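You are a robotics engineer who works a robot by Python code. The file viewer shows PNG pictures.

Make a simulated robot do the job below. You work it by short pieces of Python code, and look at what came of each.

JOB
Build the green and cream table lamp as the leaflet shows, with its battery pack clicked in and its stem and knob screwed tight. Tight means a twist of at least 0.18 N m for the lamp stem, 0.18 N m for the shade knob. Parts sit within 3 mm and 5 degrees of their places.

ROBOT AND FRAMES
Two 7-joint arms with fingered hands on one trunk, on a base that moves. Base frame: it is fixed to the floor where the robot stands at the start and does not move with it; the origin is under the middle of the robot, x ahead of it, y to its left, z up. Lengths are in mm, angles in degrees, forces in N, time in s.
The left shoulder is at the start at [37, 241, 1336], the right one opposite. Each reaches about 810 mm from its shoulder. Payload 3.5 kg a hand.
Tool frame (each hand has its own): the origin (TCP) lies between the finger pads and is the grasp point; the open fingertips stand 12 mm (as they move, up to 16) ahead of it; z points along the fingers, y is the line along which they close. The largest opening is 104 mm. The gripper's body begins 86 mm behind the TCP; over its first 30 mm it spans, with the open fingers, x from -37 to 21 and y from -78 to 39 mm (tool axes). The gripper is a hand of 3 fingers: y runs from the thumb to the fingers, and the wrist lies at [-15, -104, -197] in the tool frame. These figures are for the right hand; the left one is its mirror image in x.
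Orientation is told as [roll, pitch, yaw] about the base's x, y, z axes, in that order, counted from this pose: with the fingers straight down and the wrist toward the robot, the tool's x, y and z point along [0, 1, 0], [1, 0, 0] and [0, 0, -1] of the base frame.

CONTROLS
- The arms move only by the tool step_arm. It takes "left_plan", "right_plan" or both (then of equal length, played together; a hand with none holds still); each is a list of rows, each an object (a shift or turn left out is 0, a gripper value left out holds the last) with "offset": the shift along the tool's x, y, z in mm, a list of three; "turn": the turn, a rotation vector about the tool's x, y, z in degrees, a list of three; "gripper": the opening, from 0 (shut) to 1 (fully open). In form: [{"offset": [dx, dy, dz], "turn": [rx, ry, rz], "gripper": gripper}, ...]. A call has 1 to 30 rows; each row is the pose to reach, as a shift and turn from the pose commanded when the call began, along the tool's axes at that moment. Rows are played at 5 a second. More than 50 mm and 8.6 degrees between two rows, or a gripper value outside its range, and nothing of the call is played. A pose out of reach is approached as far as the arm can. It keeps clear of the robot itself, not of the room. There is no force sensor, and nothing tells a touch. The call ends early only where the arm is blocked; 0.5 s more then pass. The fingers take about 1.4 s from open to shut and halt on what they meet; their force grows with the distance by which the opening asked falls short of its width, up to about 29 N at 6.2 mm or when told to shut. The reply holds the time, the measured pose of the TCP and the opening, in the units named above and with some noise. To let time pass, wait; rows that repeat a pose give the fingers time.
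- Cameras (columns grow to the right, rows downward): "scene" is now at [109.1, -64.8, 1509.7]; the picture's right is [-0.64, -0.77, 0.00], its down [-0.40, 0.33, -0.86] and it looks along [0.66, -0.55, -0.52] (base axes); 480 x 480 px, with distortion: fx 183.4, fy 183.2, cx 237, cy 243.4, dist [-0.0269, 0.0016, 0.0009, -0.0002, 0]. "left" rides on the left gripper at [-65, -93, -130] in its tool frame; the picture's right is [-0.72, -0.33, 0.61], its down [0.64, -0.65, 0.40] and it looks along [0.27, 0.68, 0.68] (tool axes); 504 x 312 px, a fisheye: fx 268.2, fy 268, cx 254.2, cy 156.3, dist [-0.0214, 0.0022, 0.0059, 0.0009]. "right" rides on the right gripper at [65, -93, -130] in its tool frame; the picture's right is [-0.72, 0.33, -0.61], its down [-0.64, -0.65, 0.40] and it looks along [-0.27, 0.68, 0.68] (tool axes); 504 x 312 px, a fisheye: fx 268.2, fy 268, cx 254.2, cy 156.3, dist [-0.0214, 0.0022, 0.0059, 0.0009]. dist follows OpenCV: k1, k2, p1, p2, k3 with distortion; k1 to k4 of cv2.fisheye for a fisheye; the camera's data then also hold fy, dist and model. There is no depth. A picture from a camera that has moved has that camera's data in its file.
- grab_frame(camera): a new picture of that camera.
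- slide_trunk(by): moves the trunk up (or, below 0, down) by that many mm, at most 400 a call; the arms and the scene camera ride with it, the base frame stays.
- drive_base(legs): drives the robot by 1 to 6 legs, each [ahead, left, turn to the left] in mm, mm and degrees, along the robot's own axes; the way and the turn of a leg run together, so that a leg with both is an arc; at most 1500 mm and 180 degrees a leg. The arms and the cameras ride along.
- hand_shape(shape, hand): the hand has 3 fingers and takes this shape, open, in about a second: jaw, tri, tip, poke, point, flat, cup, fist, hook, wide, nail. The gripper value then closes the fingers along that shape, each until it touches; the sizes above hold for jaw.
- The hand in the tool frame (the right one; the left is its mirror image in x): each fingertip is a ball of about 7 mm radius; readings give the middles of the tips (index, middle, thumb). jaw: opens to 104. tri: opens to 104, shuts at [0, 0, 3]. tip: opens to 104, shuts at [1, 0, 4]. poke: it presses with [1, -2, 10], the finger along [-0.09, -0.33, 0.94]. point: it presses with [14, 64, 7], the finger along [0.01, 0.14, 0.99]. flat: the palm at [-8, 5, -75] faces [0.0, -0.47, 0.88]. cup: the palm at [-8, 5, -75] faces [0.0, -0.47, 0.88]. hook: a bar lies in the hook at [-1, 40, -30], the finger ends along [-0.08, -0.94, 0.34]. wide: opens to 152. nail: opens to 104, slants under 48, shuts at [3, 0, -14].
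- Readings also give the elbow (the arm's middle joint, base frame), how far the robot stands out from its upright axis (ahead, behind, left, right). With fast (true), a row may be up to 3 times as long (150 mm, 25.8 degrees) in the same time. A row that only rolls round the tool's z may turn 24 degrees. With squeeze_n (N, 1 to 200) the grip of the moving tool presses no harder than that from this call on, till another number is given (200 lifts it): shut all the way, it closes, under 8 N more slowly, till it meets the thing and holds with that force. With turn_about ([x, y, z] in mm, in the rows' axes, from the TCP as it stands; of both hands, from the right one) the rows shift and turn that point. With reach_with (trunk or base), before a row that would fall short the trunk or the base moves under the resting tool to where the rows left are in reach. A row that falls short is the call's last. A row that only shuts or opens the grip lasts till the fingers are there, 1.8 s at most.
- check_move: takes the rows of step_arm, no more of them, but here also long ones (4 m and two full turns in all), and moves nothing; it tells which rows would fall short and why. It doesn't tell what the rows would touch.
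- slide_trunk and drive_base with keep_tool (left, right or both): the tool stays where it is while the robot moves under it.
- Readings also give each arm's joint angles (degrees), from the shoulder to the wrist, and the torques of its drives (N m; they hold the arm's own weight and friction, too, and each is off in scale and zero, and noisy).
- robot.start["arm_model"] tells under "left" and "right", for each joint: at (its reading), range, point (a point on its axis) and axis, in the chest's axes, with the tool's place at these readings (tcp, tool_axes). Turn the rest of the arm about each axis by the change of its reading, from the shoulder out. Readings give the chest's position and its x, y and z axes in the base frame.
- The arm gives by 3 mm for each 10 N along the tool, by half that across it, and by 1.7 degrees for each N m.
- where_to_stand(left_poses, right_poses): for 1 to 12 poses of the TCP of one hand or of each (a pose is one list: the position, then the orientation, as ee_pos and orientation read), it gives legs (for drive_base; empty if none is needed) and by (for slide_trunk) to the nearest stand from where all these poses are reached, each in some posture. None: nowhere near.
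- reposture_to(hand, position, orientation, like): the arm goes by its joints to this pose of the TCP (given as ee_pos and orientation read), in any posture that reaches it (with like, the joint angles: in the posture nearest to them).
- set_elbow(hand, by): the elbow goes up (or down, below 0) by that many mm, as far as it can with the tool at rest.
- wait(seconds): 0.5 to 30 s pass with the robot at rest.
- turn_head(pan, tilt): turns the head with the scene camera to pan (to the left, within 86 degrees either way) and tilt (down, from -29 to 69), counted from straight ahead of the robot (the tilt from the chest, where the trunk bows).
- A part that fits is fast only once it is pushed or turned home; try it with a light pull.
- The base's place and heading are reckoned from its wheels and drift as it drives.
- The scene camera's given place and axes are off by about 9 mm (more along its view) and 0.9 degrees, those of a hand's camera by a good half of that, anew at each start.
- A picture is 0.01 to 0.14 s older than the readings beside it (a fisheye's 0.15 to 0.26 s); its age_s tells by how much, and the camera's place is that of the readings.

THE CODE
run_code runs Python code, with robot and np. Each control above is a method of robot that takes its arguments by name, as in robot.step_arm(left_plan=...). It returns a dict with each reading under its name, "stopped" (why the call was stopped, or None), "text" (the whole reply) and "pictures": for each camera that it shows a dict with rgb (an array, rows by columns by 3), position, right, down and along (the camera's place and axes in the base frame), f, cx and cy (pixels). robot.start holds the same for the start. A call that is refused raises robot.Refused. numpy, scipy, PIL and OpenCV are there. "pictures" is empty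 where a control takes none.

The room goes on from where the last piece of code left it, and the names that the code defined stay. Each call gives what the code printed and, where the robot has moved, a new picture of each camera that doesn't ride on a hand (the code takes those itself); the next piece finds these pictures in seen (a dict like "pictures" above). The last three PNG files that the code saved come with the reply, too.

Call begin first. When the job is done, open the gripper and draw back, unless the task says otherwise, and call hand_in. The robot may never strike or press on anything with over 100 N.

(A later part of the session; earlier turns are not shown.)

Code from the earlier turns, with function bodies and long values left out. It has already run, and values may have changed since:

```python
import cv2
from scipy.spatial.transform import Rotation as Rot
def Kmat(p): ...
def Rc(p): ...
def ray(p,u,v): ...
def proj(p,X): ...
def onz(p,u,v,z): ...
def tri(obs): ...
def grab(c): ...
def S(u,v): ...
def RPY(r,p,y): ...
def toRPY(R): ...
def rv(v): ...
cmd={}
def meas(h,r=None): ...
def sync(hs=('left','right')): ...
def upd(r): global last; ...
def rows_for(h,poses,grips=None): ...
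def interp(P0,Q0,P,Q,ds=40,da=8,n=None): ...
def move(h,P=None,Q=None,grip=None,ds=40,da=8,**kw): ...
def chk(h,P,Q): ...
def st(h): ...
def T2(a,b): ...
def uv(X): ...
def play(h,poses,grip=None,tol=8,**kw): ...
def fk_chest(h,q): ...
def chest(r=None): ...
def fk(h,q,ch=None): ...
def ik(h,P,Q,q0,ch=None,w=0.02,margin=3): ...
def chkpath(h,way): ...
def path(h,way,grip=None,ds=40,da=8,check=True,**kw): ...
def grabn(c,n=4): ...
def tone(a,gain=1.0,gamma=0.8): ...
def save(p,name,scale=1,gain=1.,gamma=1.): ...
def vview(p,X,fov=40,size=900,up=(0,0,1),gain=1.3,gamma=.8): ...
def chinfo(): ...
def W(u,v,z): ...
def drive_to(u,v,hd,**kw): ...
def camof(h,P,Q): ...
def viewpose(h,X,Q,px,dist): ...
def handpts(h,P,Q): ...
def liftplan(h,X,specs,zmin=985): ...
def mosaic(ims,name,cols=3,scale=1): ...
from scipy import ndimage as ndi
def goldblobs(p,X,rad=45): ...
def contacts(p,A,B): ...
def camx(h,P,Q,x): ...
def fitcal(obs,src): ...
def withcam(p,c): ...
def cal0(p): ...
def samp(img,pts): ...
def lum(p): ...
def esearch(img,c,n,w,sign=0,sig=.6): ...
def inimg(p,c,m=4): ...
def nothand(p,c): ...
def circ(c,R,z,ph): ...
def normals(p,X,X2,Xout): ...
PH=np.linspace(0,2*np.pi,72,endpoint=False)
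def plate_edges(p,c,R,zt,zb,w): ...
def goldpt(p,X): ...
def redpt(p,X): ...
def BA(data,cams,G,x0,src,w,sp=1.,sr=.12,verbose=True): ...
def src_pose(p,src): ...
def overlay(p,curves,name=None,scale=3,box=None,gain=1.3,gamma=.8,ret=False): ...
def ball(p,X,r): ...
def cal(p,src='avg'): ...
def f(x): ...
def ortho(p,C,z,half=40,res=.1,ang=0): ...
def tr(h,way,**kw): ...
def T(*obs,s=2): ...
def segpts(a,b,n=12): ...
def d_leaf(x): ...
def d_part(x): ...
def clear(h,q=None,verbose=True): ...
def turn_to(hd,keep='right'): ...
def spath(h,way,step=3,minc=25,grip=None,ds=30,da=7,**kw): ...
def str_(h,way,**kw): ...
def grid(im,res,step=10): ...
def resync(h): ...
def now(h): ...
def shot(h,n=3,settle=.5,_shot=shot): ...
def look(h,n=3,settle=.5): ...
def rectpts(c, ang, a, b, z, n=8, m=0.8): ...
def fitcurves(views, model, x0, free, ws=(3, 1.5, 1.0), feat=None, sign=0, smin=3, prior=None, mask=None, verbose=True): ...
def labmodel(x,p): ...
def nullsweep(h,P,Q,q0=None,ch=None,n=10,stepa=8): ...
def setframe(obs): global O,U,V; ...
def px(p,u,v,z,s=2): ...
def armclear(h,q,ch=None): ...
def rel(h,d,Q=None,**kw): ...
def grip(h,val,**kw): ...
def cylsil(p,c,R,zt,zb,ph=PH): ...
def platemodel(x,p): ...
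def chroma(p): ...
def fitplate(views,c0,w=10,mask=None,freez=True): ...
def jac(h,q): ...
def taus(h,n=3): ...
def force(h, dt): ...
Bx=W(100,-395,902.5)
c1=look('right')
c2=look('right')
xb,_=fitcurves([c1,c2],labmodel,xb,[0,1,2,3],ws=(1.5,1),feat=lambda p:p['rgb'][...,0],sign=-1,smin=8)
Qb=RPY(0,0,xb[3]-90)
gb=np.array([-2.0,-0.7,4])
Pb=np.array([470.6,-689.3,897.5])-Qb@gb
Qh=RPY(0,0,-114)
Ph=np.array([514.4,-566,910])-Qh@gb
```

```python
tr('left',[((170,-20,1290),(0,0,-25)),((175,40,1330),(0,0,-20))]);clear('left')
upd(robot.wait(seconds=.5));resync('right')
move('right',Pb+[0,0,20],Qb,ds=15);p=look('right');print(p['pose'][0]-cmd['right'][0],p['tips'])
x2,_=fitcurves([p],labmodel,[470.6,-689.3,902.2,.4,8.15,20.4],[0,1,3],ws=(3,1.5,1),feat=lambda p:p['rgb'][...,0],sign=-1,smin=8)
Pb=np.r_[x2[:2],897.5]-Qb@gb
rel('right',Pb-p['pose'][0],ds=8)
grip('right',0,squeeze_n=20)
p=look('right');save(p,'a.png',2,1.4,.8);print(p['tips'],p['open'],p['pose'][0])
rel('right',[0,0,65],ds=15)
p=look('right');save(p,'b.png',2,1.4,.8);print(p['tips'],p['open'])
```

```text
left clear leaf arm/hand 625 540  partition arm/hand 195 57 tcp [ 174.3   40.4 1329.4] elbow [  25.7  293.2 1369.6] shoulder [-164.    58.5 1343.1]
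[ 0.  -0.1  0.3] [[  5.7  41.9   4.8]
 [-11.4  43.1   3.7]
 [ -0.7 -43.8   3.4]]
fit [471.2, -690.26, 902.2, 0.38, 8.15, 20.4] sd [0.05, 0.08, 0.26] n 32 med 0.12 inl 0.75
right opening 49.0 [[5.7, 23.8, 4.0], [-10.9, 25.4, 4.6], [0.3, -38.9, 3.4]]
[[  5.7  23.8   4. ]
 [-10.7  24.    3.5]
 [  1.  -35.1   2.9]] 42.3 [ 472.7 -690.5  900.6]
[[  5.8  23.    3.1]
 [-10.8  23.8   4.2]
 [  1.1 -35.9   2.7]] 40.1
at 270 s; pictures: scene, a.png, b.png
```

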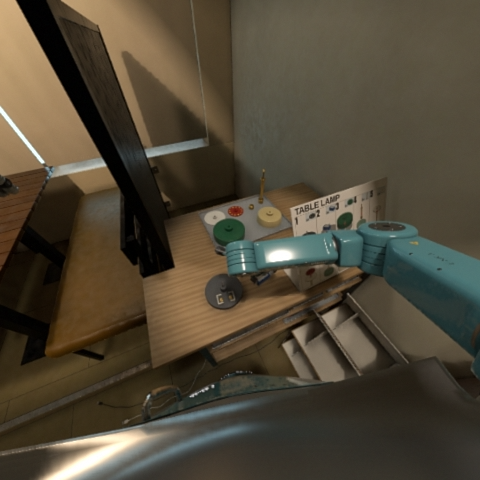

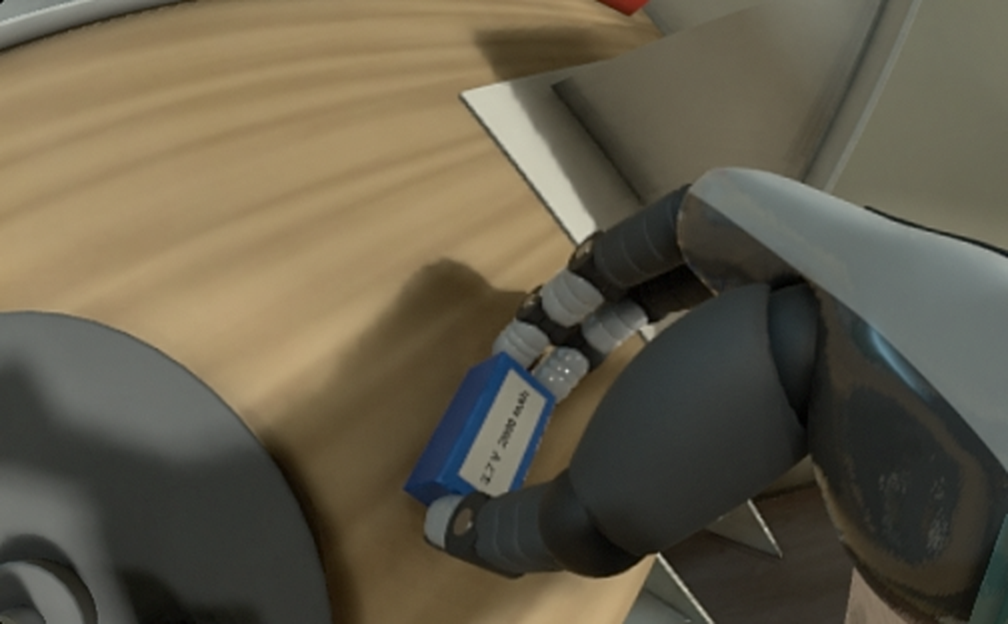

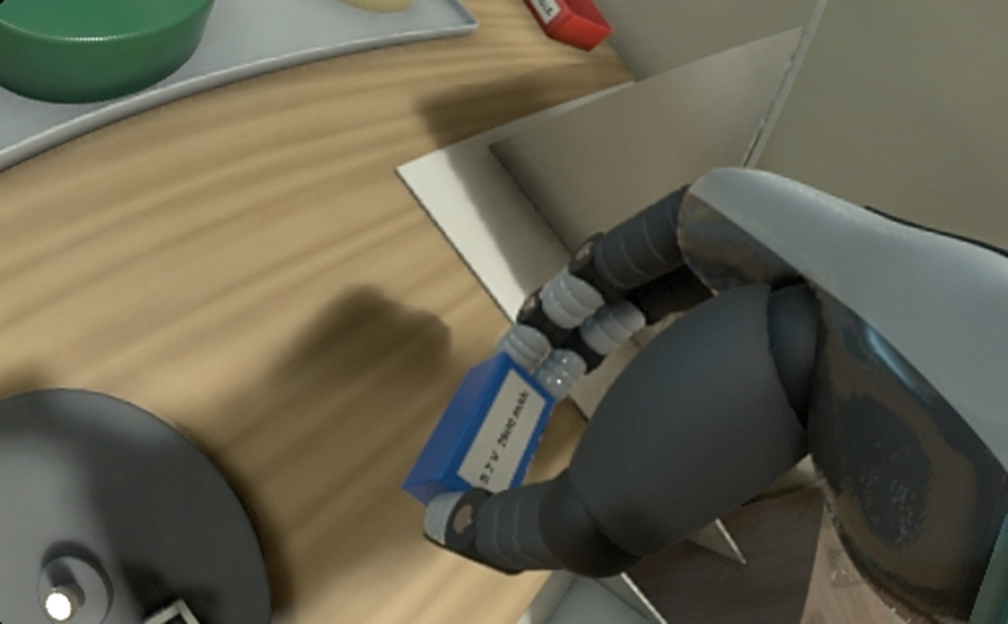

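```python
BD=np.array([12,24.6,20.])  # half width, half length, height
def Rb(x): return Rot.from_euler('xyz',x[3:6],degrees=True).as_matrix()
def boxmodel(x,p):
    R=Rb(x);c=x[:3];a,b,h_=(x[6:9] if len(x)>6 else BD)
    X,Xt,Xo=rectpts(np.zeros(3),0,8.15,20.4,0.2,n=10,m=.85);L=[X];Lt=[Xt];Lo=[Xo];vis=[np.ones(len(X),bool)]
    cam=R.T@(p['position']-c);lo=np.array([-a,-b,-h_]);hi=np.array([a,b,0]);t=np.linspace(.12,.88,8)
    for ax in range(3):
        o=[k for k in range(3) if k!=ax]
        for s0 in(0,1):
            for s1 in(0,1):
                X=np.zeros((8,3));X[:,ax]=lo[ax]+t*(hi[ax]-lo[ax]);X[:,o[0]]=(lo,hi)[s0][o[0]];X[:,o[1]]=(lo,hi)[s1][o[1]]
                f0=(cam[o[0]]-X[0,o[0]])*(2*s0-1)>0;f1=(cam[o[1]]-X[0,o[1]])*(2*s1-1)>0
                d=np.zeros(3);d[ax]=.1;n=np.zeros(3);n[o[0]]=2*s0-1;n[o[1]]=2*s1-1
                L.append(X);Lt.append(X+d);Lo.append(X+.3*n);vis.append(np.full(8,f0!=f1))
    F=lambda A:c+np.concatenate(A)@R.T
    return F(L),F(Lt),F(Lo),np.concatenate(vis)
def blue(p):
    A=p['rgb'];return 300*(A[...,2]-A[...,0])/(A.sum(2)+15)
def polymask(polys,s=2):
    m=np.zeros((312,504),np.uint8)
    for P_ in polys: cv2.fillPoly(m,[np.round(np.array(P_)/s).astype(np.int32)],1)
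    def f(p,a,X):
        ci=np.clip(np.round(a).astype(int),0,[503,311]);return m[ci[:,1],ci[:,0]]==0
    return f
mk=polymask([[(415,500),(445,484),(505,486),(545,470),(590,420),(700,430),(700,600),(415,600)]])
def zoom(p,curves,X,half=45,scale=8,**k):
    c=proj(p,X)[0];return overlay(p,curves,scale=scale,box=(int(c[0])-half,int(c[1])-half,int(c[0])+half,int(c[1])+half),ret=True,**k)
ims=[]
for p in (p,look('right',settle=2)):
    P,Q=p['pose'];x0=np.r_[P+Q@[-2,-6.5,-1.5],0,0,toRPY(Q)[2]+90,BD]
    x,_=fitcurves([p],boxmodel,x0,[0,1,5],ws=(4,2),feat=blue,mask=mk,smin=8,verbose=False)
    x,ms=fitcurves([p],boxmodel,x,range(6),ws=(2,1.2,1),feat=lambda p:np.dstack([p['rgb']*1.0,]),mask=mk,smin=3)
    print('in tool',Q.T@(x[:3]-P),p['tips'].ravel())
    X,_,_,v=boxmodel(x,p);ims.append(zoom(p,[X[v],ms[0]],x[:3]+[0,0,-5],50,7))
mosaic(ims,'a.png',2)
```

```text
fit [471.56, -683.8, 965.59, 1.33, -2.52, -1.95, 12.0, 24.6, 20.0] sd [0.17, 0.22, 0.34, 0.32, 0.25, 0.2] n 62 med 0.14 inl 0.9
in tool [-1.  -6.9 -1. ] [  5.8  23.    3.1 -10.8  23.8   4.2   1.1 -35.9   2.7]
fit [471.6, -683.55, 966.18, 1.34, -2.59, -1.91, 12.0, 24.6, 20.0] sd [0.17, 0.21, 0.34, 0.31, 0.26, 0.21] n 62 med 0.12 inl 0.9
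in tool [-1.  -6.9 -0.9] [  5.8  23.    3.1 -10.8  23.8   4.2   1.1 -35.9   2.7]
at 272 s; pictures: scene, a.png
```

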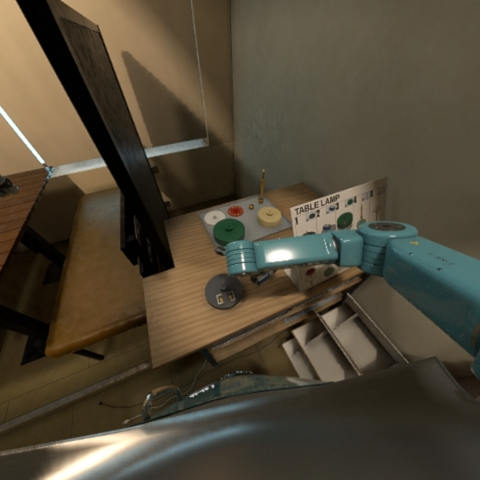

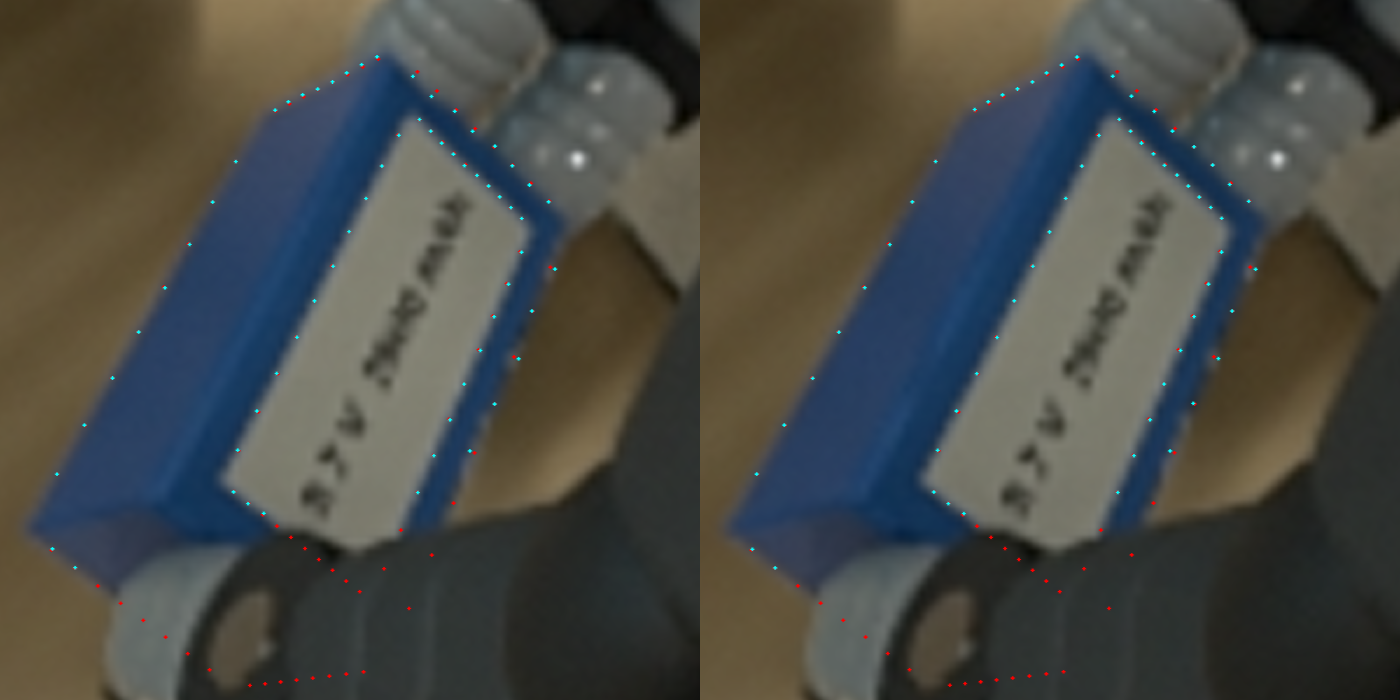

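```python
mk2=polymask([[(410,530),(430,512),(505,505),(560,480),(700,430),(700,600),(410,600)]])
xd,_=fitcurves([c2],boxmodel,[470.6,-689.3,902,0,0,.4,*BD],[0,1,2,5,6,7,8],ws=(2,1.2,1),mask=mk2)
xd1,_=fitcurves([c1],boxmodel,[470.6,-689.3,902,0,0,.4,*BD],[0,1,2,5,6,7,8],ws=(2,1.2,1),mask=mk2)
xd2,_=fitcurves([c2],boxmodel,np.r_[xd[:6],(xd[6:]+xd1[6:])/2],range(6),ws=(1.2,1),mask=mk2)
BD=(xd[6:]+xd1[6:])/2
x,ms=fitcurves([p],boxmodel,np.r_[x[:6],BD],range(6),ws=(2,1.2,1),mask=mk)
P,Q=p['pose'];inP=Q.T@(x[:3]-P);inR=Q.T@Rb(x);print(inP)
def toolfor(Xo,Ro,inP,inR):
    Q=Ro@inR.T;return np.array(Xo)-Q@inP,Q
Ph,Qh=toolfor([514.4,-566,903.5+20+25],Rot.from_euler('z',-24,degrees=True).as_matrix(),inP,inR);print(Ph,toRPY(Qh))
resync('right')
mid_=W(85,-330,975)
spath('right',[(mid_,RPY(0,0,-100)),(Ph,Qh)],minc=10)
h1=look('right');st('right');save(h1,'a.png',2,1.4,.8)
```

```text
fit [469.82, -690.04, 899.02, 0.0, 0.0, 0.59, 12.48, 24.89, 20.93] sd [0.17, 0.23, 0.45, 0.19, 0.08, 0.12, 0.33] n 85 med 0.12 inl 0.96
fit [470.92, -690.38, 899.4, 0.0, 0.0, 0.28, 12.56, 24.57, 21.52] sd [0.14, 0.32, 0.59, 0.24, 0.09, 0.13, 0.46] n 82 med 0.13 inl 0.98
fit [469.95, -689.92, 899.35, 0.52, 0.48, 0.45, 12.52, 24.73, 21.22] sd [0.12, 0.14, 0.3, 0.24, 0.31, 0.19] n 84 med 0.1 inl 0.98
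fit [470.27, -685.24, 963.63, 0.17, -0.57, -1.34, 12.52, 24.73, 21.22] sd [0.17, 0.21, 0.34, 0.32, 0.27, 0.22] n 61 med 0.15 inl 0.87
[-2.3 -5.2  1.6]
[ 514.6 -571.7  950.1] [  -0.6   -0.3 -112.5]
right clear leaf arm/hand 156 140  partition arm/hand 149 116 tcp [ 107.6 -270.2  951.8] elbow [ -10.7 -407.4 1216.9] shoulder [-285.  -405.8 1345.5]
right pos [ 515.  -571.8  951.7] rpy [  -0.9   -0.2 -112.3] open 39.8 q [  67.5   -7.2  -98.6   72.4   59.5 -114.5  165.3] elbow [364.7, -673.8, 1217.7] t 275.4
at 275 s; pictures: scene, a.png
```

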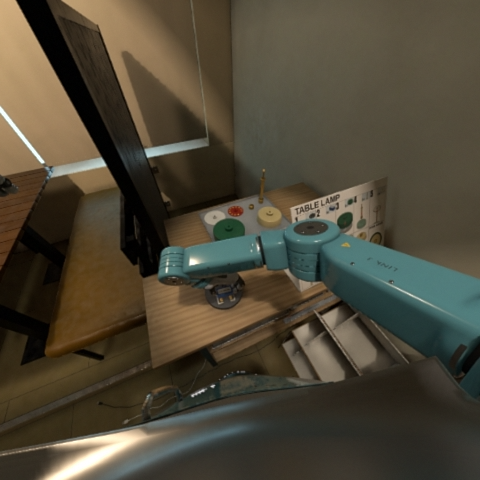

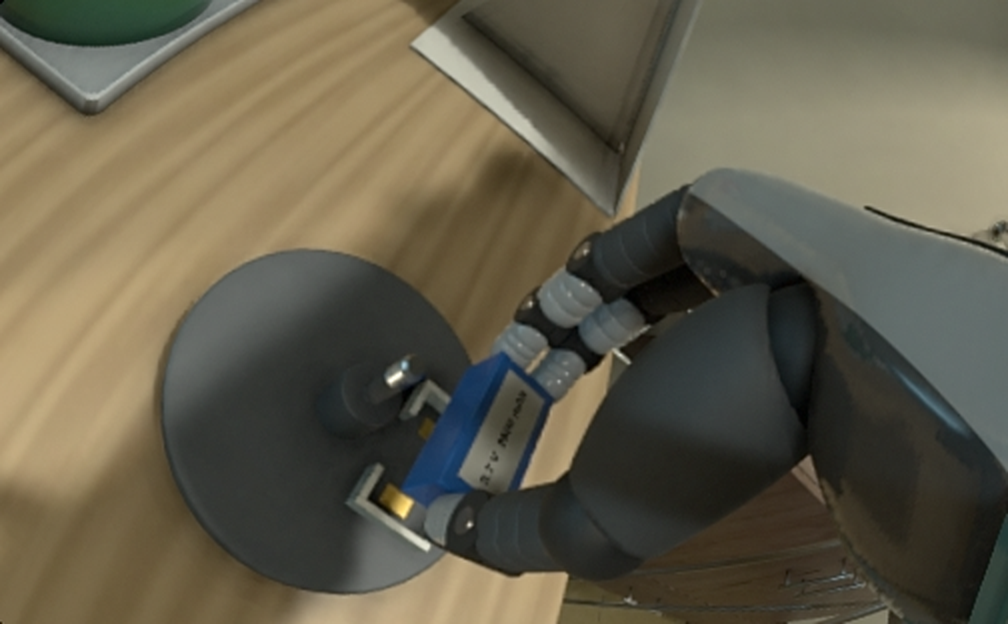

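```python
_rect=rectpts
def boxmodel(x,p):
    R=Rb(x);c=x[:3];a,b,h_=(x[6:9] if len(x)>6 else BD)
    X,Xt,Xo=rectpts(np.zeros(3),0,8.0,20.0,0.2,n=10,m=.85);L=[X];Lt=[Xt];Lo=[Xo];vis=[np.ones(len(X),bool)]
    cam=R.T@(p['position']-c);lo=np.array([-a,-b,-h_]);hi=np.array([a,b,0]);t=np.linspace(.12,.88,8)
    for ax in range(3):
        o=[k for k in range(3) if k!=ax]
        for s0 in(0,1):
            for s1 in(0,1):
                X=np.zeros((8,3));X[:,ax]=lo[ax]+t*(hi[ax]-lo[ax]);X[:,o[0]]=(lo,hi)[s0][o[0]];X[:,o[1]]=(lo,hi)[s1][o[1]]
                f0=(cam[o[0]]-X[0,o[0]])*(2*s0-1)>0;f1=(cam[o[1]]-X[0,o[1]])*(2*s1-1)>0
                d=np.zeros(3);d[ax]=.1;n=np.zeros(3);n[o[0]]=2*s0-1;n[o[1]]=2*s1-1
                L.append(X);Lt.append(X+d);Lo.append(X+.3*n);vis.append(np.full(8,f0!=f1))
    F=lambda A:c+np.concatenate(A)@R.T
    return F(L),F(Lt),F(Lo),np.concatenate(vis)
BD=np.array([12.27,24.25,20.8])
def holderlines(c,z,ang):
    # centre lines of the bracket tops, plate frame
    L=[]
    for s in(1,-1):
        L.append(np.c_[np.linspace(-13,13,8)-34,np.full(8,s*27.)])
        for e in(1,-1): L.append(np.c_[np.full(5,-34+e*14.4),s*np.linspace(13,25,5)])
    L=np.concatenate(L);R=rv([0,0,ang])[:2,:2];return np.c_[L@R.T+c[:2],np.full(len(L),z+9.3)]
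def fitholder(p,xp,a0,mask):
    I=lum(p);I=I-ndi.gaussian_filter(I,3);best=[]
    for a in np.arange(a0-4,a0+4,.1):
        X=holderlines(xp,xp[2],a);c=proj(p,X);ok=mask(p,c,X);best.append((samp(I,c[ok]).mean(),a))
    return max(best)[1]
mk3=polymask([[(400,490),(465,365),(500,330),(580,235),(720,160),(1008,160),(1008,624),(520,624),(420,545),(425,510)]])
def measure_bat(p,c0):
    xp=fitplate([p],c0,w=5,mask=mk3);a=fitholder(p,xp,-24,mk3)
    P,Q=p['pose'];x0=np.r_[P+Q@inP,Rot.from_matrix(Q@inR).as_euler('xyz',degrees=True),BD]
    x,ms=fitcurves([p],boxmodel,x0,range(6),ws=(2,1.2,1),mask=mk)
    hc=xp[:2]+rv([0,0,a])[:2,:2]@[-34,0];bot=x[:3]+Rb(x)@[0,0,-20.5]
    print('holder',hc,round(a,1),'bottom',bot,'offset',bot[:2]-hc,'height over plate',round(bot[2]-xp[2],1),'dyaw',round(x[5]-a,1),'in tool',Q.T@(x[:3]-P))
    X,_,_,v=boxmodel(x,p)
    overlay(p,[X[v],holderlines(xp,xp[2],a),platemodel(xp,p)[0],circ(xp,4,xp[2]+49.6,PH[::4])],'a.png',5,(70,110,300,312),gain=1.6)
    return xp,a,x,hc,bot
inP=np.array([-1,-6.7,-1.])
xp,a,x,hc,bot=measure_bat(h1,[545.5,-579.9])
```

```text
fit [544.61, -578.6, 894.11] sd [0.06, 0.05, 0.11] n 52 med 0.08 inl 0.96
fit [516.71, -563.98, 953.67, 0.97, -0.27, -23.31, 12.27, 24.25, 20.8] sd [0.35, 0.21, 0.49, 0.43, 0.31, 0.24] n 60 med 0.21 inl 0.82
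holder [ 513.2 -565.5] -22.6 bottom [ 516.9 -563.7  933.2] offset [3.7 1.8] height over plate 39.1 dyaw -0.7 in tool [-0.4 -7.9 -2. ]
at 275 s; pictures: a.png
```

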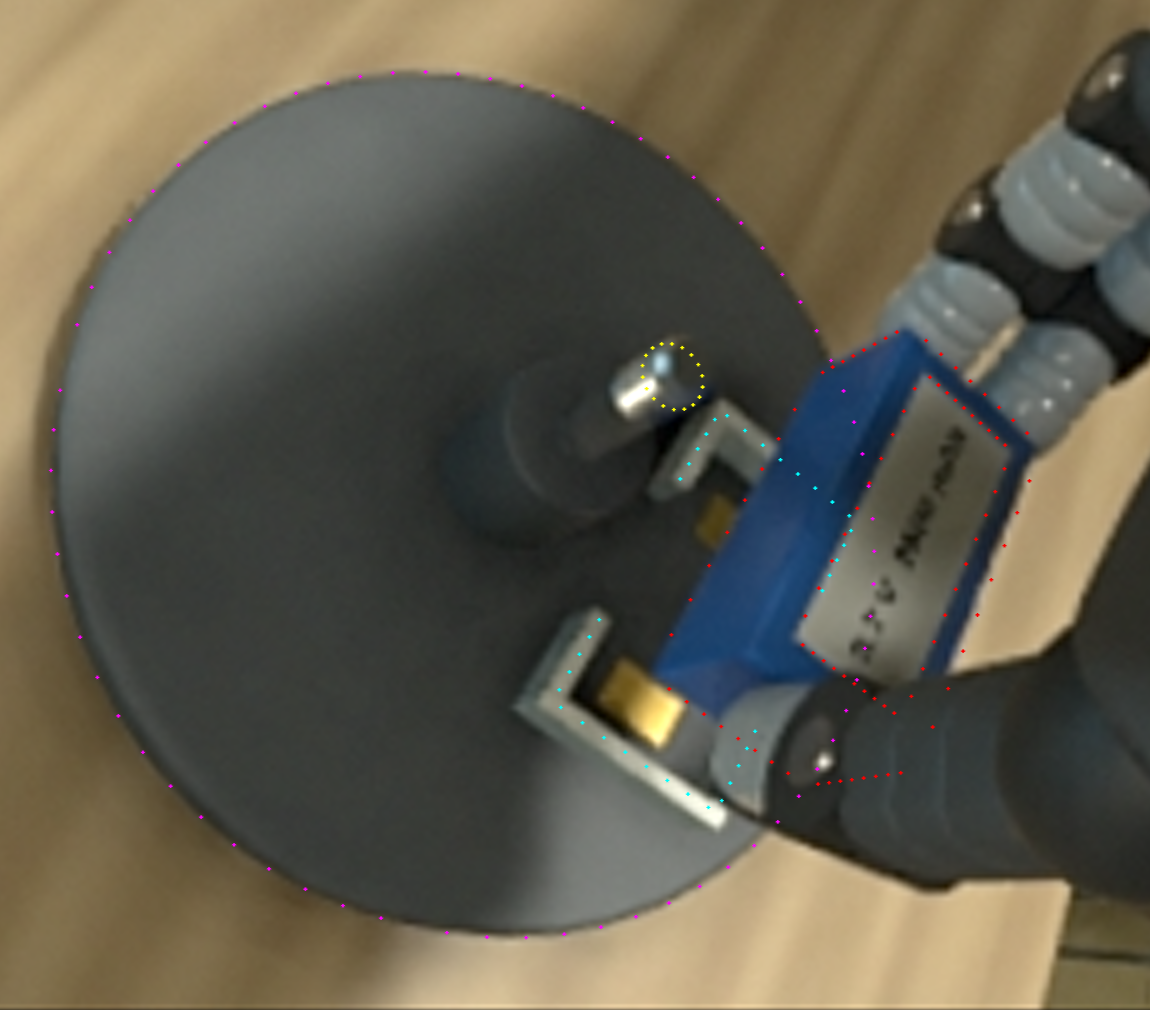

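```python
e1=rv([0,0,-23.5])[:,0];e2=rv([0,0,-23.5])[:,1]
rel('right',-2.3*e1-2.6*e2+[0,0,-26.5],ds=8)
h2=look('right',5);xp,a,x,hc,bot=measure_bat(h2,xp)
t0=taus('right')
```

```text
fit [544.94, -578.5, 894.19] sd [0.06, 0.06, 0.1] n 48 med 0.13 inl 1.0
fit [513.5, -565.77, 926.85, 0.64, -0.31, -23.66, 12.27, 24.25, 20.8] sd [0.37, 0.22, 0.51, 0.41, 0.31, 0.25] n 57 med 0.15 inl 0.77
holder [ 513.6 -565.4] -22.7 bottom [ 513.7 -565.6  906.4] offset [ 0.1 -0.2] height over plate 12.2 dyaw -1.0 in tool [-0.4 -7.6 -1.6]
at 279 s; pictures: scene, a.png
```

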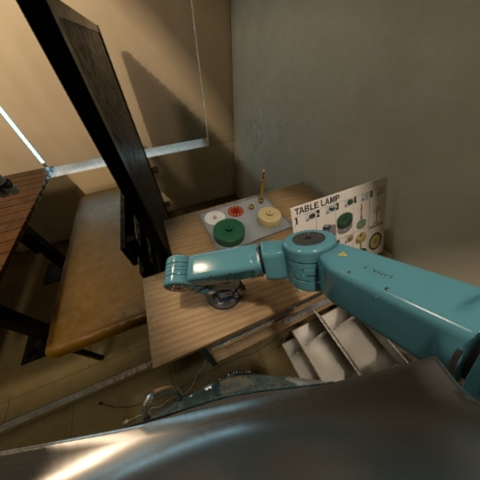

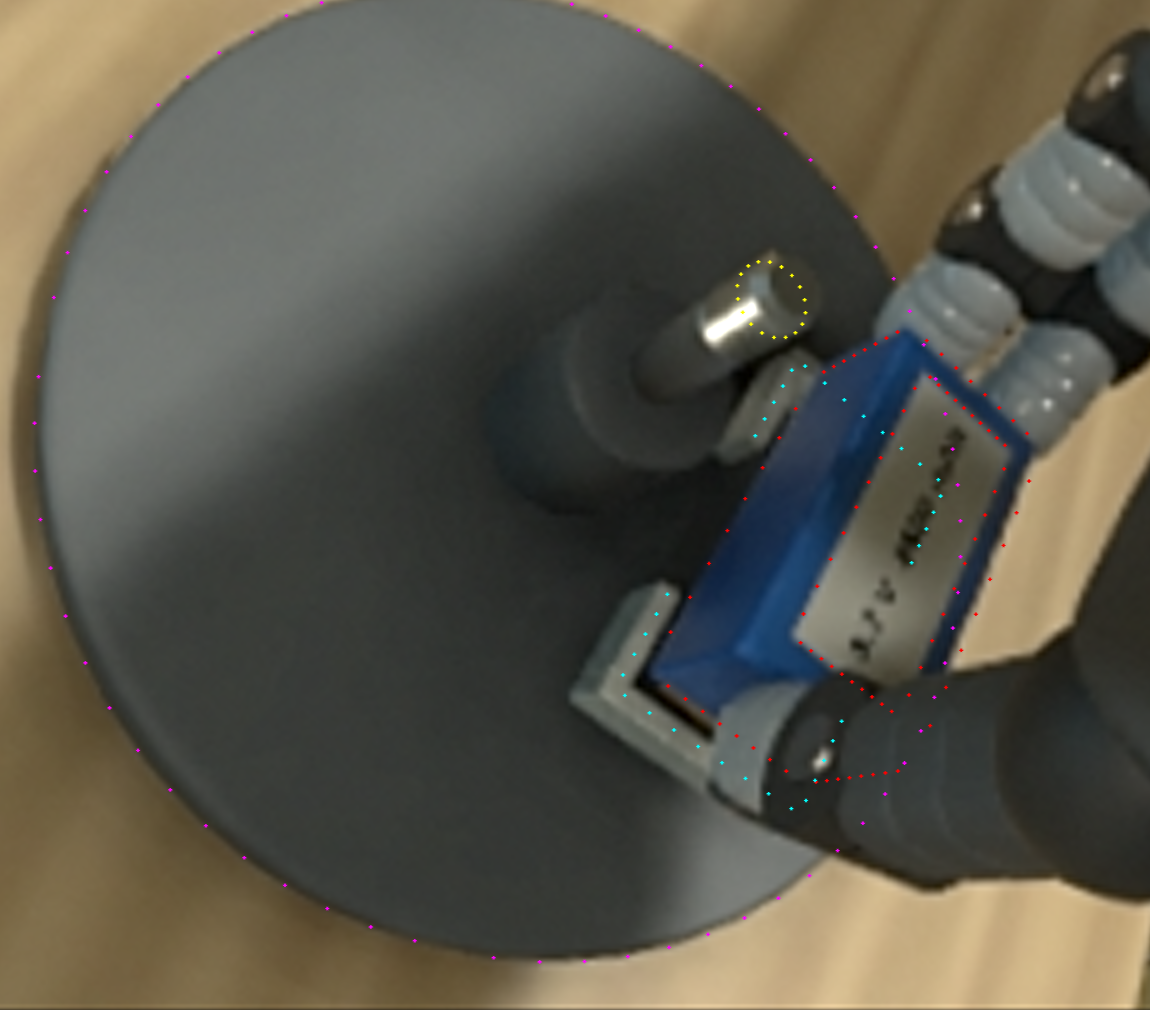

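```python
def descend(h,total,step,Fmax,t0=None,n=1,verbose=True,d=(0,0,-1)):
    if t0 is None: t0=taus(h,3)
    done=0;d=np.array(d,float)
    while done<total-1e-6:
        s=min(step,total-done);rel(h,d*s);done+=s
        t=taus(h,n);F=force(h,t-t0)
        if verbose: print('moved %.1f cmdz %.1f z %.1f F'%(done,cmd[h][0][2],now(h)[0][2]),F,'t7 %.2f'%(t-t0)[6])
        if -F@d>Fmax: break
    return done,F
rel('right',[0,0,-.5],rv([0,0,.5])@cmd['right'][1]);t0=taus('right')
descend('right',11,1.5,4,t0)
h3=look('right',5);xp,a,x,hc,bot=measure_bat(h3,xp)
```

```text
moved 1.5 cmdz 921.6 z 923.5 F [0.9 2.1 2.2] t7 0.02
moved 3.0 cmdz 920.1 z 923.5 F [1.2 2.1 3.5] t7 0.00
moved 4.5 cmdz 918.6 z 920.2 F [ 0.5  0.7 -0.7] t7 0.03
moved 6.0 cmdz 917.1 z 919.0 F [ 0.3 -0.4 -1.6] t7 0.02
moved 7.5 cmdz 915.6 z 917.3 F [ 0.  -0.3 -0.9] t7 0.00
moved 9.0 cmdz 914.1 z 916.3 F [-0.1 -0.6  0. ] t7 -0.03
moved 10.5 cmdz 912.6 z 916.5 F [1.6 0.9 4. ] t7 -0.07
moved 11.0 cmdz 912.1 z 916.4 F [1.6 0.8 3.9] t7 -0.08
fit [545.16, -579.05, 894.74] sd [0.06, 0.06, 0.1] n 48 med 0.12 inl 0.98
Traceback (most recent call last):
  File "code57", line 13, in <module>
    h3=look('right',5);xp,a,x,hc,bot=measure_bat(h3,xp)
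                                     ~~~~~~~~~~~^^^^^^^
  File "code55", line 32, in measure_bat
    xp=fitplate([p],c0,w=5,mask=mk3);a=fitholder(p,xp,-24,mk3)
                                       ~~~~~~~~~^^^^^^^^^^^^^^
  File "code55", line 28, in fitholder
    X=holderlines(xp,xp[2],a);c=proj(p,X);ok=mask(p,c,X);best.append((samp(I,c[ok]).mean(),a))
                                                                      ~~~~^^^^^^^^^
  File "code26", line 4, in samp
    out=np.concatenate([cv2.remap(img.astype(np.float32),q[:,i:i+30000,0],q[:,i:i+30000,1],cv2.INTER_CUBIC,borderMode=cv2.BORDER_REPLICATE) for i in range(0,q.shape[1],30000)],1)
ValueError: need at least one array to concatenate
at 289 s; pictures: scene
```

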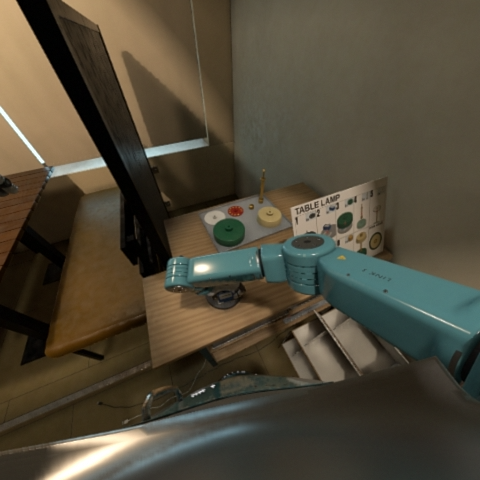

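```python
p=h3;xp=fitplate([p],xp,w=5,mask=mk3);a=-23.2
P,Q=p['pose'];x0=np.r_[P+Q@[-.4,-7.6,-1.8],Rot.from_matrix(Q@inR).as_euler('xyz',degrees=True),BD]
x,ms=fitcurves([p],boxmodel,x0,range(6),ws=(2,1.2,1),mask=mk);print(Q.T@(x[:3]-P),x[2]-xp[2],x[:2]-xp[:2]-rv([0,0,a])[:2,:2]@[-34,0],p['tips'])
overlay(p,[],'a.png',6,(140,130,300,300),gain=1.8)
```

```text
fit [545.16, -579.05, 894.74] sd [0.06, 0.06, 0.1] n 48 med 0.12 inl 0.98
fit [516.58, -563.96, 920.92, 1.79, -1.13, -24.27, 12.27, 24.25, 20.8] sd [0.32, 0.19, 0.45, 0.36, 0.31, 0.24] n 55 med 0.17 inl 0.85
[  0.5 -10.2  -4.3] 26.17923257429061 [2.7 1.7] [[  6.2  21.7   4.2]
 [-10.9  21.8   2.2]
 [  0.2 -36.3   2.9]]
at 289 s; pictures: a.png
```

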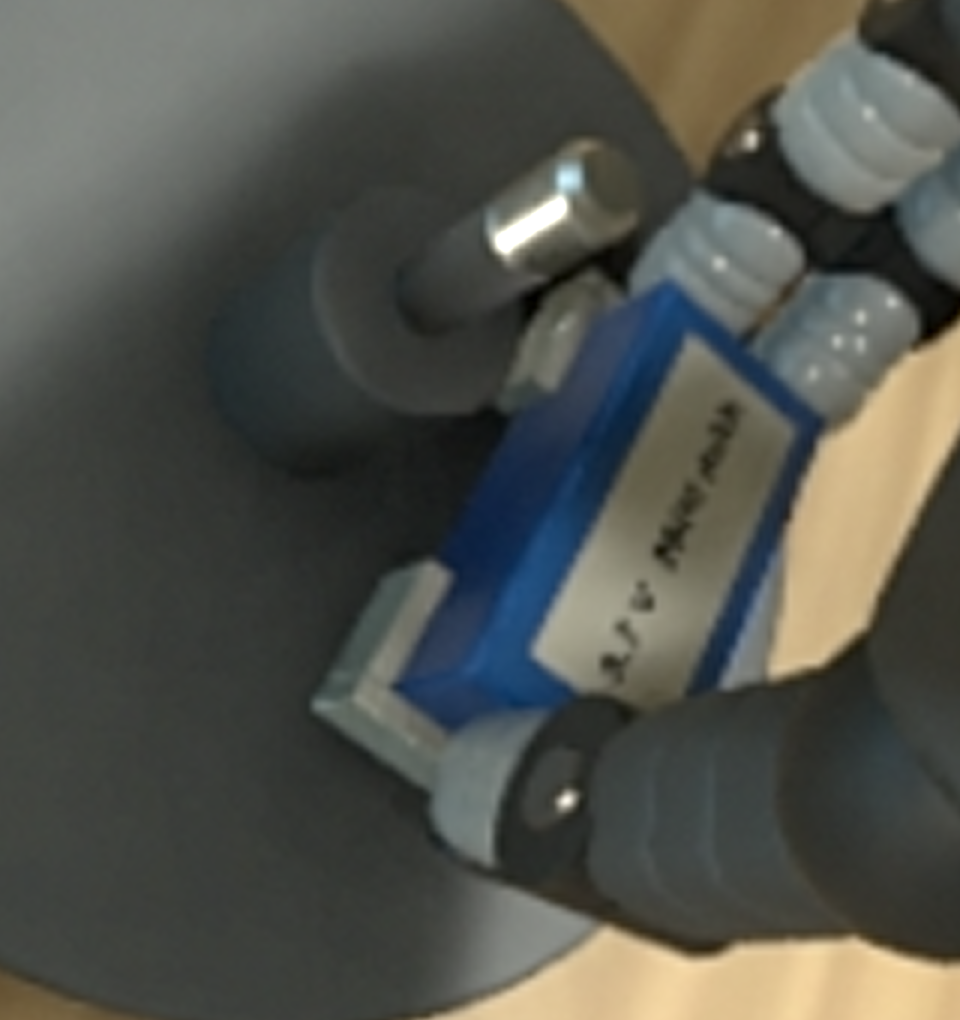

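```python
rel('right',[0,0,1.5]);grip('right',.62);rel('right',[0,0,35],ds=10)
h4=look('right',5);p=h4
mkh=lambda p,a,X:nothand(p,a)
mk4=polymask([[(405,500),(440,480),(540,480),(600,380),(560,385),(495,340),(580,230),(720,160),(1008,160),(1008,624),(405,624)]])
xp=fitplate([p],xp,w=5,mask=mk4);hc=xp[:2]+rv([0,0,-23.3])[:2,:2]@[-34,0]
x,ms=fitcurves([p],boxmodel,np.r_[hc,xp[2]+23,0,0,-23.3,BD],[2,5],ws=(3,1.5,1),mask=mk4);print('top over plate',x[2]-xp[2])
X,_,_,v=boxmodel(x,p)
overlay(p,[X[v]],'a.png',6,(130,130,290,300),gain=1.8)
```

```text
right opening 66.2 [[5.9, 39.2, 4.1], [-11.6, 38.9, 4.4], [1.3, -40.9, 3.1]]
fit [545.17, -579.02, 894.63] sd [0.06, 0.05, 0.1] n 56 med 0.1 inl 1.0
fit [513.94, -565.57, 917.4, 0.0, 0.0, -23.56, 12.27, 24.25, 20.8] sd [0.08, 0.28] n 53 med 0.22 inl 0.81
top over plate 22.763695941761398
at 292 s; pictures: scene, a.png
```

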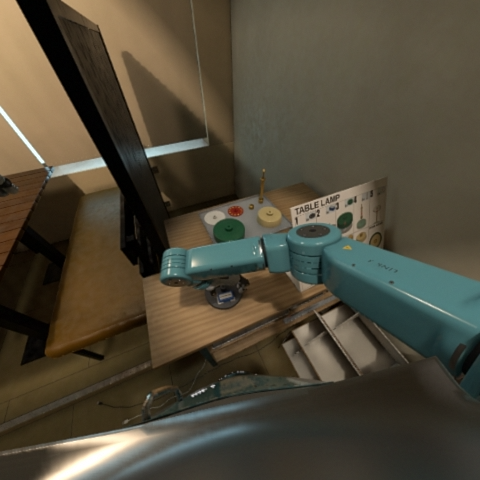

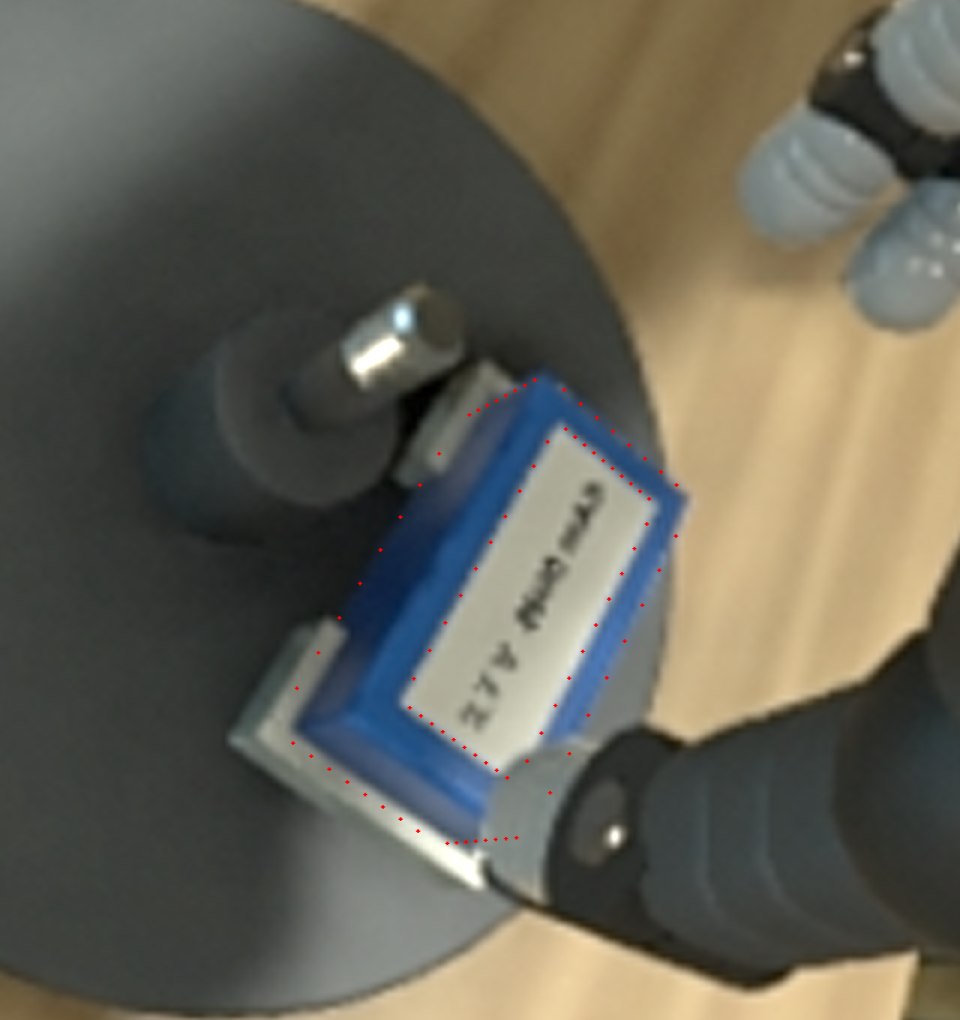

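```python
grip('right',.08);p=look('right');P,Q=p['pose'];print(p['tips'],P)
ctr=np.array([-1.3,-0.5,0])
tgt=np.r_[hc,917.4+11.5+4]-Q@ctr
rel('right',np.r_[(tgt-P)[:2],0]);rel('right',[0,0,(tgt-P)[2]+1],ds=8);rel('right',[0,0,-1])
t0=taus('right')
descend('right',20,1,24,t0)
h5=look('right',5);overlay(h5,[],'a.png',6,(140,130,300,300),gain=1.8);print(h5['tips'])
```

```text
right opening 8.0 [[6.3, 11.9, 4.0], [-11.0, 11.1, 3.9], [0.2, -12.3, 2.9]]
[[  6.3  11.9   4. ]
 [-11.   11.1   3.9]
 [  0.2 -12.3   2.9]] [ 510.6 -574.   950.2]
moved 1.0 cmdz 930.3 z 931.6 F [ 0.  -0.1  0.1] t7 -0.00
moved 2.0 cmdz 929.3 z 930.2 F [-0.   0.   0.1] t7 -0.00
moved 3.0 cmdz 928.3 z 929.6 F [ 0.  -0.1  0. ] t7 0.01
moved 4.0 cmdz 927.3 z 929.5 F [0.2 0.2 3. ] t7 -0.05
moved 5.0 cmdz 926.3 z 929.4 F [0.3 0.1 6.5] t7 -0.08
moved 6.0 cmdz 925.3 z 929.8 F [-0.6 -1.2  8.6] t7 -0.09
moved 7.0 cmdz 924.3 z 929.5 F [-0.1 -1.1 10.2] t7 -0.13
moved 8.0 cmdz 923.3 z 929.4 F [-1.   0.2 12.5] t7 -0.10
moved 9.0 cmdz 922.3 z 929.1 F [-1.5 -0.8 14. ] t7 -0.11
moved 10.0 cmdz 921.3 z 929.3 F [-1.8 -0.3 15.5] t7 -0.09
off target [0.1 0.5 8.2] 0.3128855814581436
["right joints allow a turn about the tool's z of: [20.0, -290.0]"]
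right pos [ 515.9 -565.2  928.5] rpy [  -0.5    0.  -111.9] open 8.3 q [  62.6   -8.8  -96.6   67.8   52.6 -113.6  162.2] elbow [355.6, -658.1, 1196.2] t 308.5
Traceback (most recent call last):
  File "code57", line 6, in descend
    s=min(step,total-done);rel(h,d*s);done+=s
                           ~~~^^^^^^^
  File "code45", line 3, in rel
    P,Q0=cmd[h];return move(h,P+np.array(d,float),Q0 if Q is None else Q,**kw)
                       ~~~~^^^^^^^^^^^^^^^^^^^^^^^^^^^^^^^^^^^^^^^^^^^^^^^^^^^
  File "code3", line 42, in move
    return play(h,interp(P0,Q0,P,Q,ds,da),grip,**kw)
  File "code10", line 10, in play
    print('off target',P-ch[-1][0],ang); print([l for l in r['text'].split('\n') if not l.startswith(('left_','right_','chest','clock','trunk','robot x','stands','head'))]); sync([h]); st(h); raise RuntimeError('move fell short')
                                                                                                                                                                                                ^^^^^^^^^^^^^^^^^^^^^^^^^^^^^^^^^^^^^
RuntimeError: move fell short
at 309 s; pictures: scene
```

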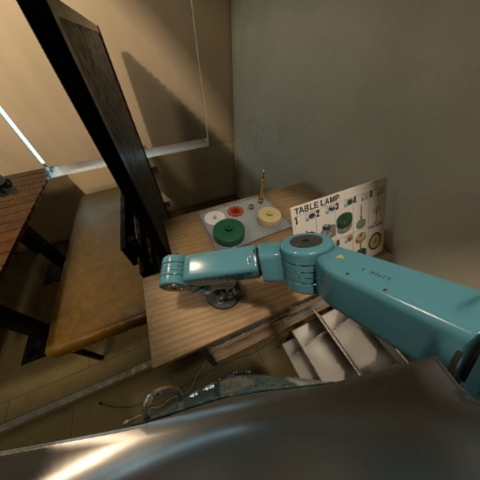

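```python
cmd['right']=(cmd['right'][0]-[.1,.5,8.2],cmd['right'][1])
def descend(h,total,step,Fmax,t0=None,n=1,verbose=True,d=(0,0,-1)):
    if t0 is None: t0=taus(h,3)
    done=0;d=np.array(d,float)
    while done<total-1e-6:
        s=min(step,total-done);rel(h,d*s,tol=30);done+=s
        t=taus(h,n);F=force(h,t-t0)
        if verbose: print('moved %.1f cmdz %.1f pos'%(done,cmd[h][0][2]),now(h)[0],'F',F,'t7 %.2f'%(t-t0)[6])
        if -F@d>Fmax: break
    return done,F
h5=look('right',3)
descend('right',12,1,33,t0)
h6=look('right',3)
mosaic([overlay(p,[],scale=5,box=(140,130,300,300),gain=1.8,ret=True) for p in(h5,h6)],'a.png',2);print(h5['tips'],h6['tips'])
```

```text
moved 1.0 cmdz 919.3 pos [ 516.  -566.4  928.4] F [-0.9 -0.9 17.9] t7 -0.12
moved 2.0 cmdz 918.3 pos [ 517.3 -566.7  929.7] F [-1.7 -1.7 23.8] t7 -0.24
moved 3.0 cmdz 917.3 pos [ 516.3 -568.6  930.4] F [-1.6 -4.7 26.3] t7 -0.37
moved 4.0 cmdz 916.3 pos [ 516.9 -568.   929.5] F [ 0.  -2.2 26.1] t7 -0.32
moved 5.0 cmdz 915.3 pos [ 517.7 -566.7  929.6] F [ 0.6 -0.5 31.1] t7 -0.34
moved 6.0 cmdz 914.3 pos [ 517.6 -566.9  930.1] F [-0.8 -2.  32.2] t7 -0.37
moved 7.0 cmdz 913.3 pos [ 517.9 -566.4  929.9] F [-1.5 -0.8 34.4] t7 -0.33
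[[  6.4  11.8   3.4]
 [-11.   11.1   3.9]
 [  0.1 -11.7   3.2]] [[  6.2  11.4   4. ]
 [-11.7   9.6   4.2]
 [  0.8 -11.8   2.7]]
at 318 s; pictures: scene, a.png
```

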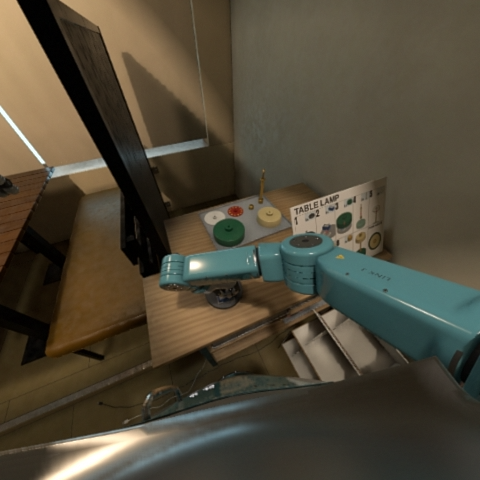

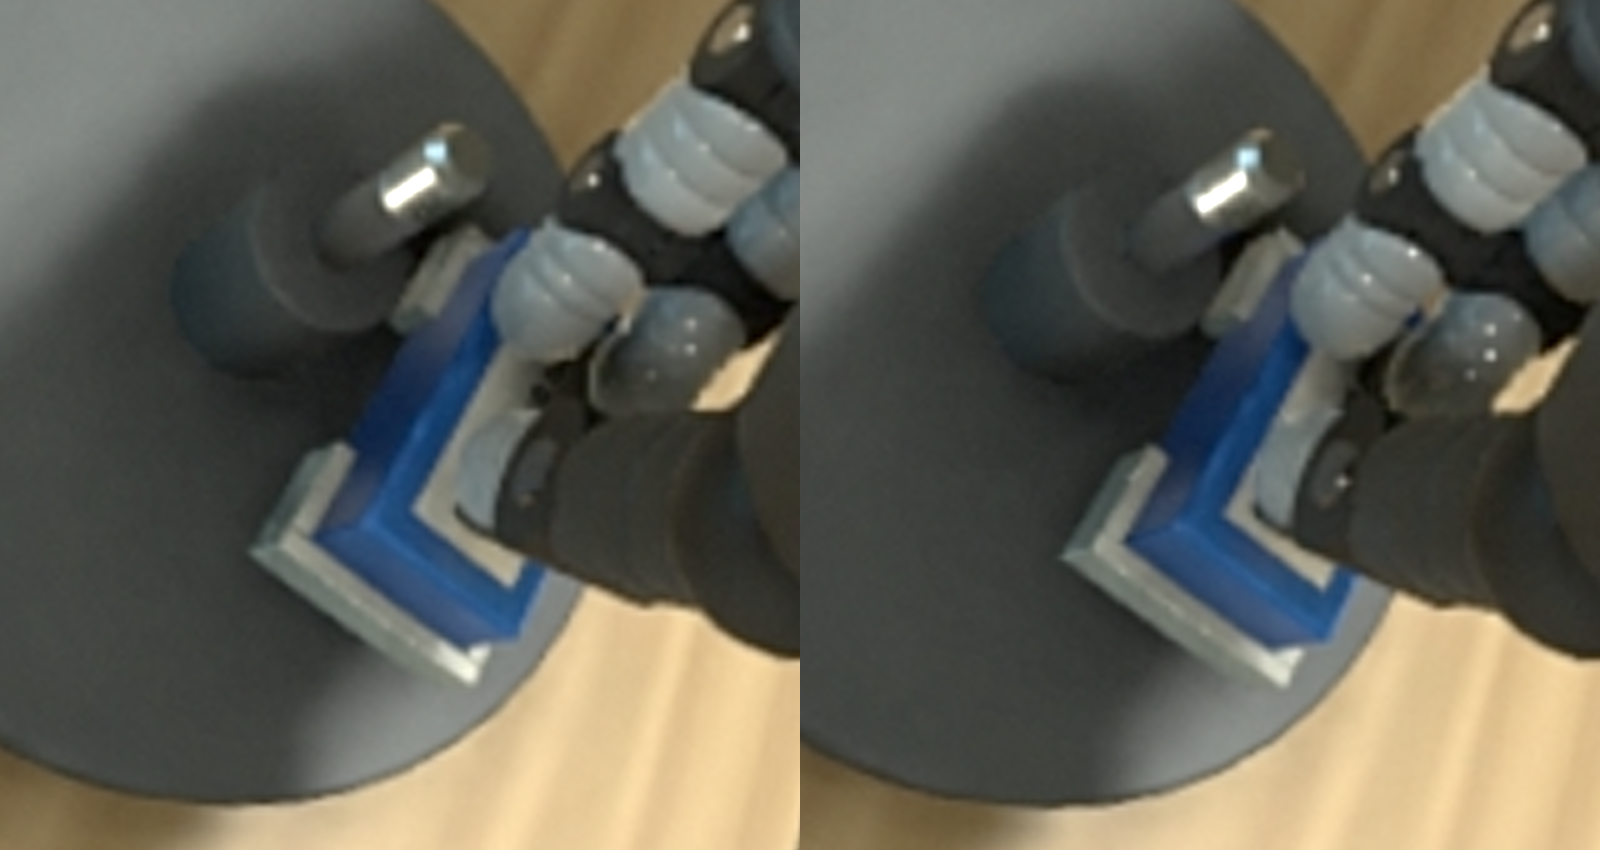

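```python
rel('right',[0,0,20],ds=7,tol=30);rel('right',[0,0,10],grip=.62);upd(robot.wait(seconds=1));resync('right')
move('right',h4['pose'][0],h4['pose'][1])
h7=look('right',5)
res=[]
for p in(h4,h7):
    xq=fitplate([p],xp,w=5,mask=mk4);hc=xq[:2]+rv([0,0,-23.4])[:2,:2]@[-34,0]
    x,ms=fitcurves([p],boxmodel,np.r_[hc,xq[2]+22,0,0,-23.4,BD],[2,5],ws=(3,1.5,1),mask=mk4);print('top over plate',x[2]-xq[2])
mosaic([overlay(p,[],scale=5,box=(130,130,290,300),gain=1.8,ret=True) for p in(h4,h7)],'a.png',2)
spath('right',[(W(60,-300,990),RPY(0,0,-70)),(W(20,-320,950),RPY(0,-15,-25))],grip=1,minc=10)
h8=look('right',5);save(h8,'b.png',2,1.4,.8)
```

```text
fit [545.17, -579.02, 894.63] sd [0.06, 0.05, 0.1] n 56 med 0.1 inl 1.0
fit [513.96, -565.52, 917.47, 0.0, 0.0, -23.59, 12.27, 24.25, 20.8] sd [0.09, 0.27] n 53 med 0.23 inl 0.83
top over plate 22.83419968194994
fit [545.1, -578.43, 894.16] sd [0.06, 0.06, 0.1] n 56 med 0.1 inl 0.98
fit [513.89, -564.93, 916.93, 0.0, 0.0, -23.59, 12.27, 24.25, 20.8] sd [0.09, 0.25] n 49 med 0.21 inl 0.9
top over plate 22.766048325381917
Traceback (most recent call last):
  File "code62", line 10, in <module>
    spath('right',[(W(60,-300,990),RPY(0,0,-70)),(W(20,-320,950),RPY(0,-15,-25))],grip=1,minc=10)
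    ~~~~~^^^^^^^^^^^^^^^^^^^^^^^^^^^^^^^^^^^^^^^^^^^^^^^^^^^^^^^^^^^^^^^^^^^^^^^^^^^^^^^^^^^^^^^^
  File "code37", line 4, in spath
    if not t.startswith('every row'): raise RuntimeError(t)
                                      ^^^^^^^^^^^^^^^^^^^^^
RuntimeError: right hand would fall short: row 2 (row 2: the arm would meet the robot's body; short by 34.0 mm and 27.0 degrees; the last pose is in reach with the trunk moved by 50.0 mm; with reach_with the robot looks for a place from which the rows are in reach)
at 322 s; pictures: scene, a.png
```

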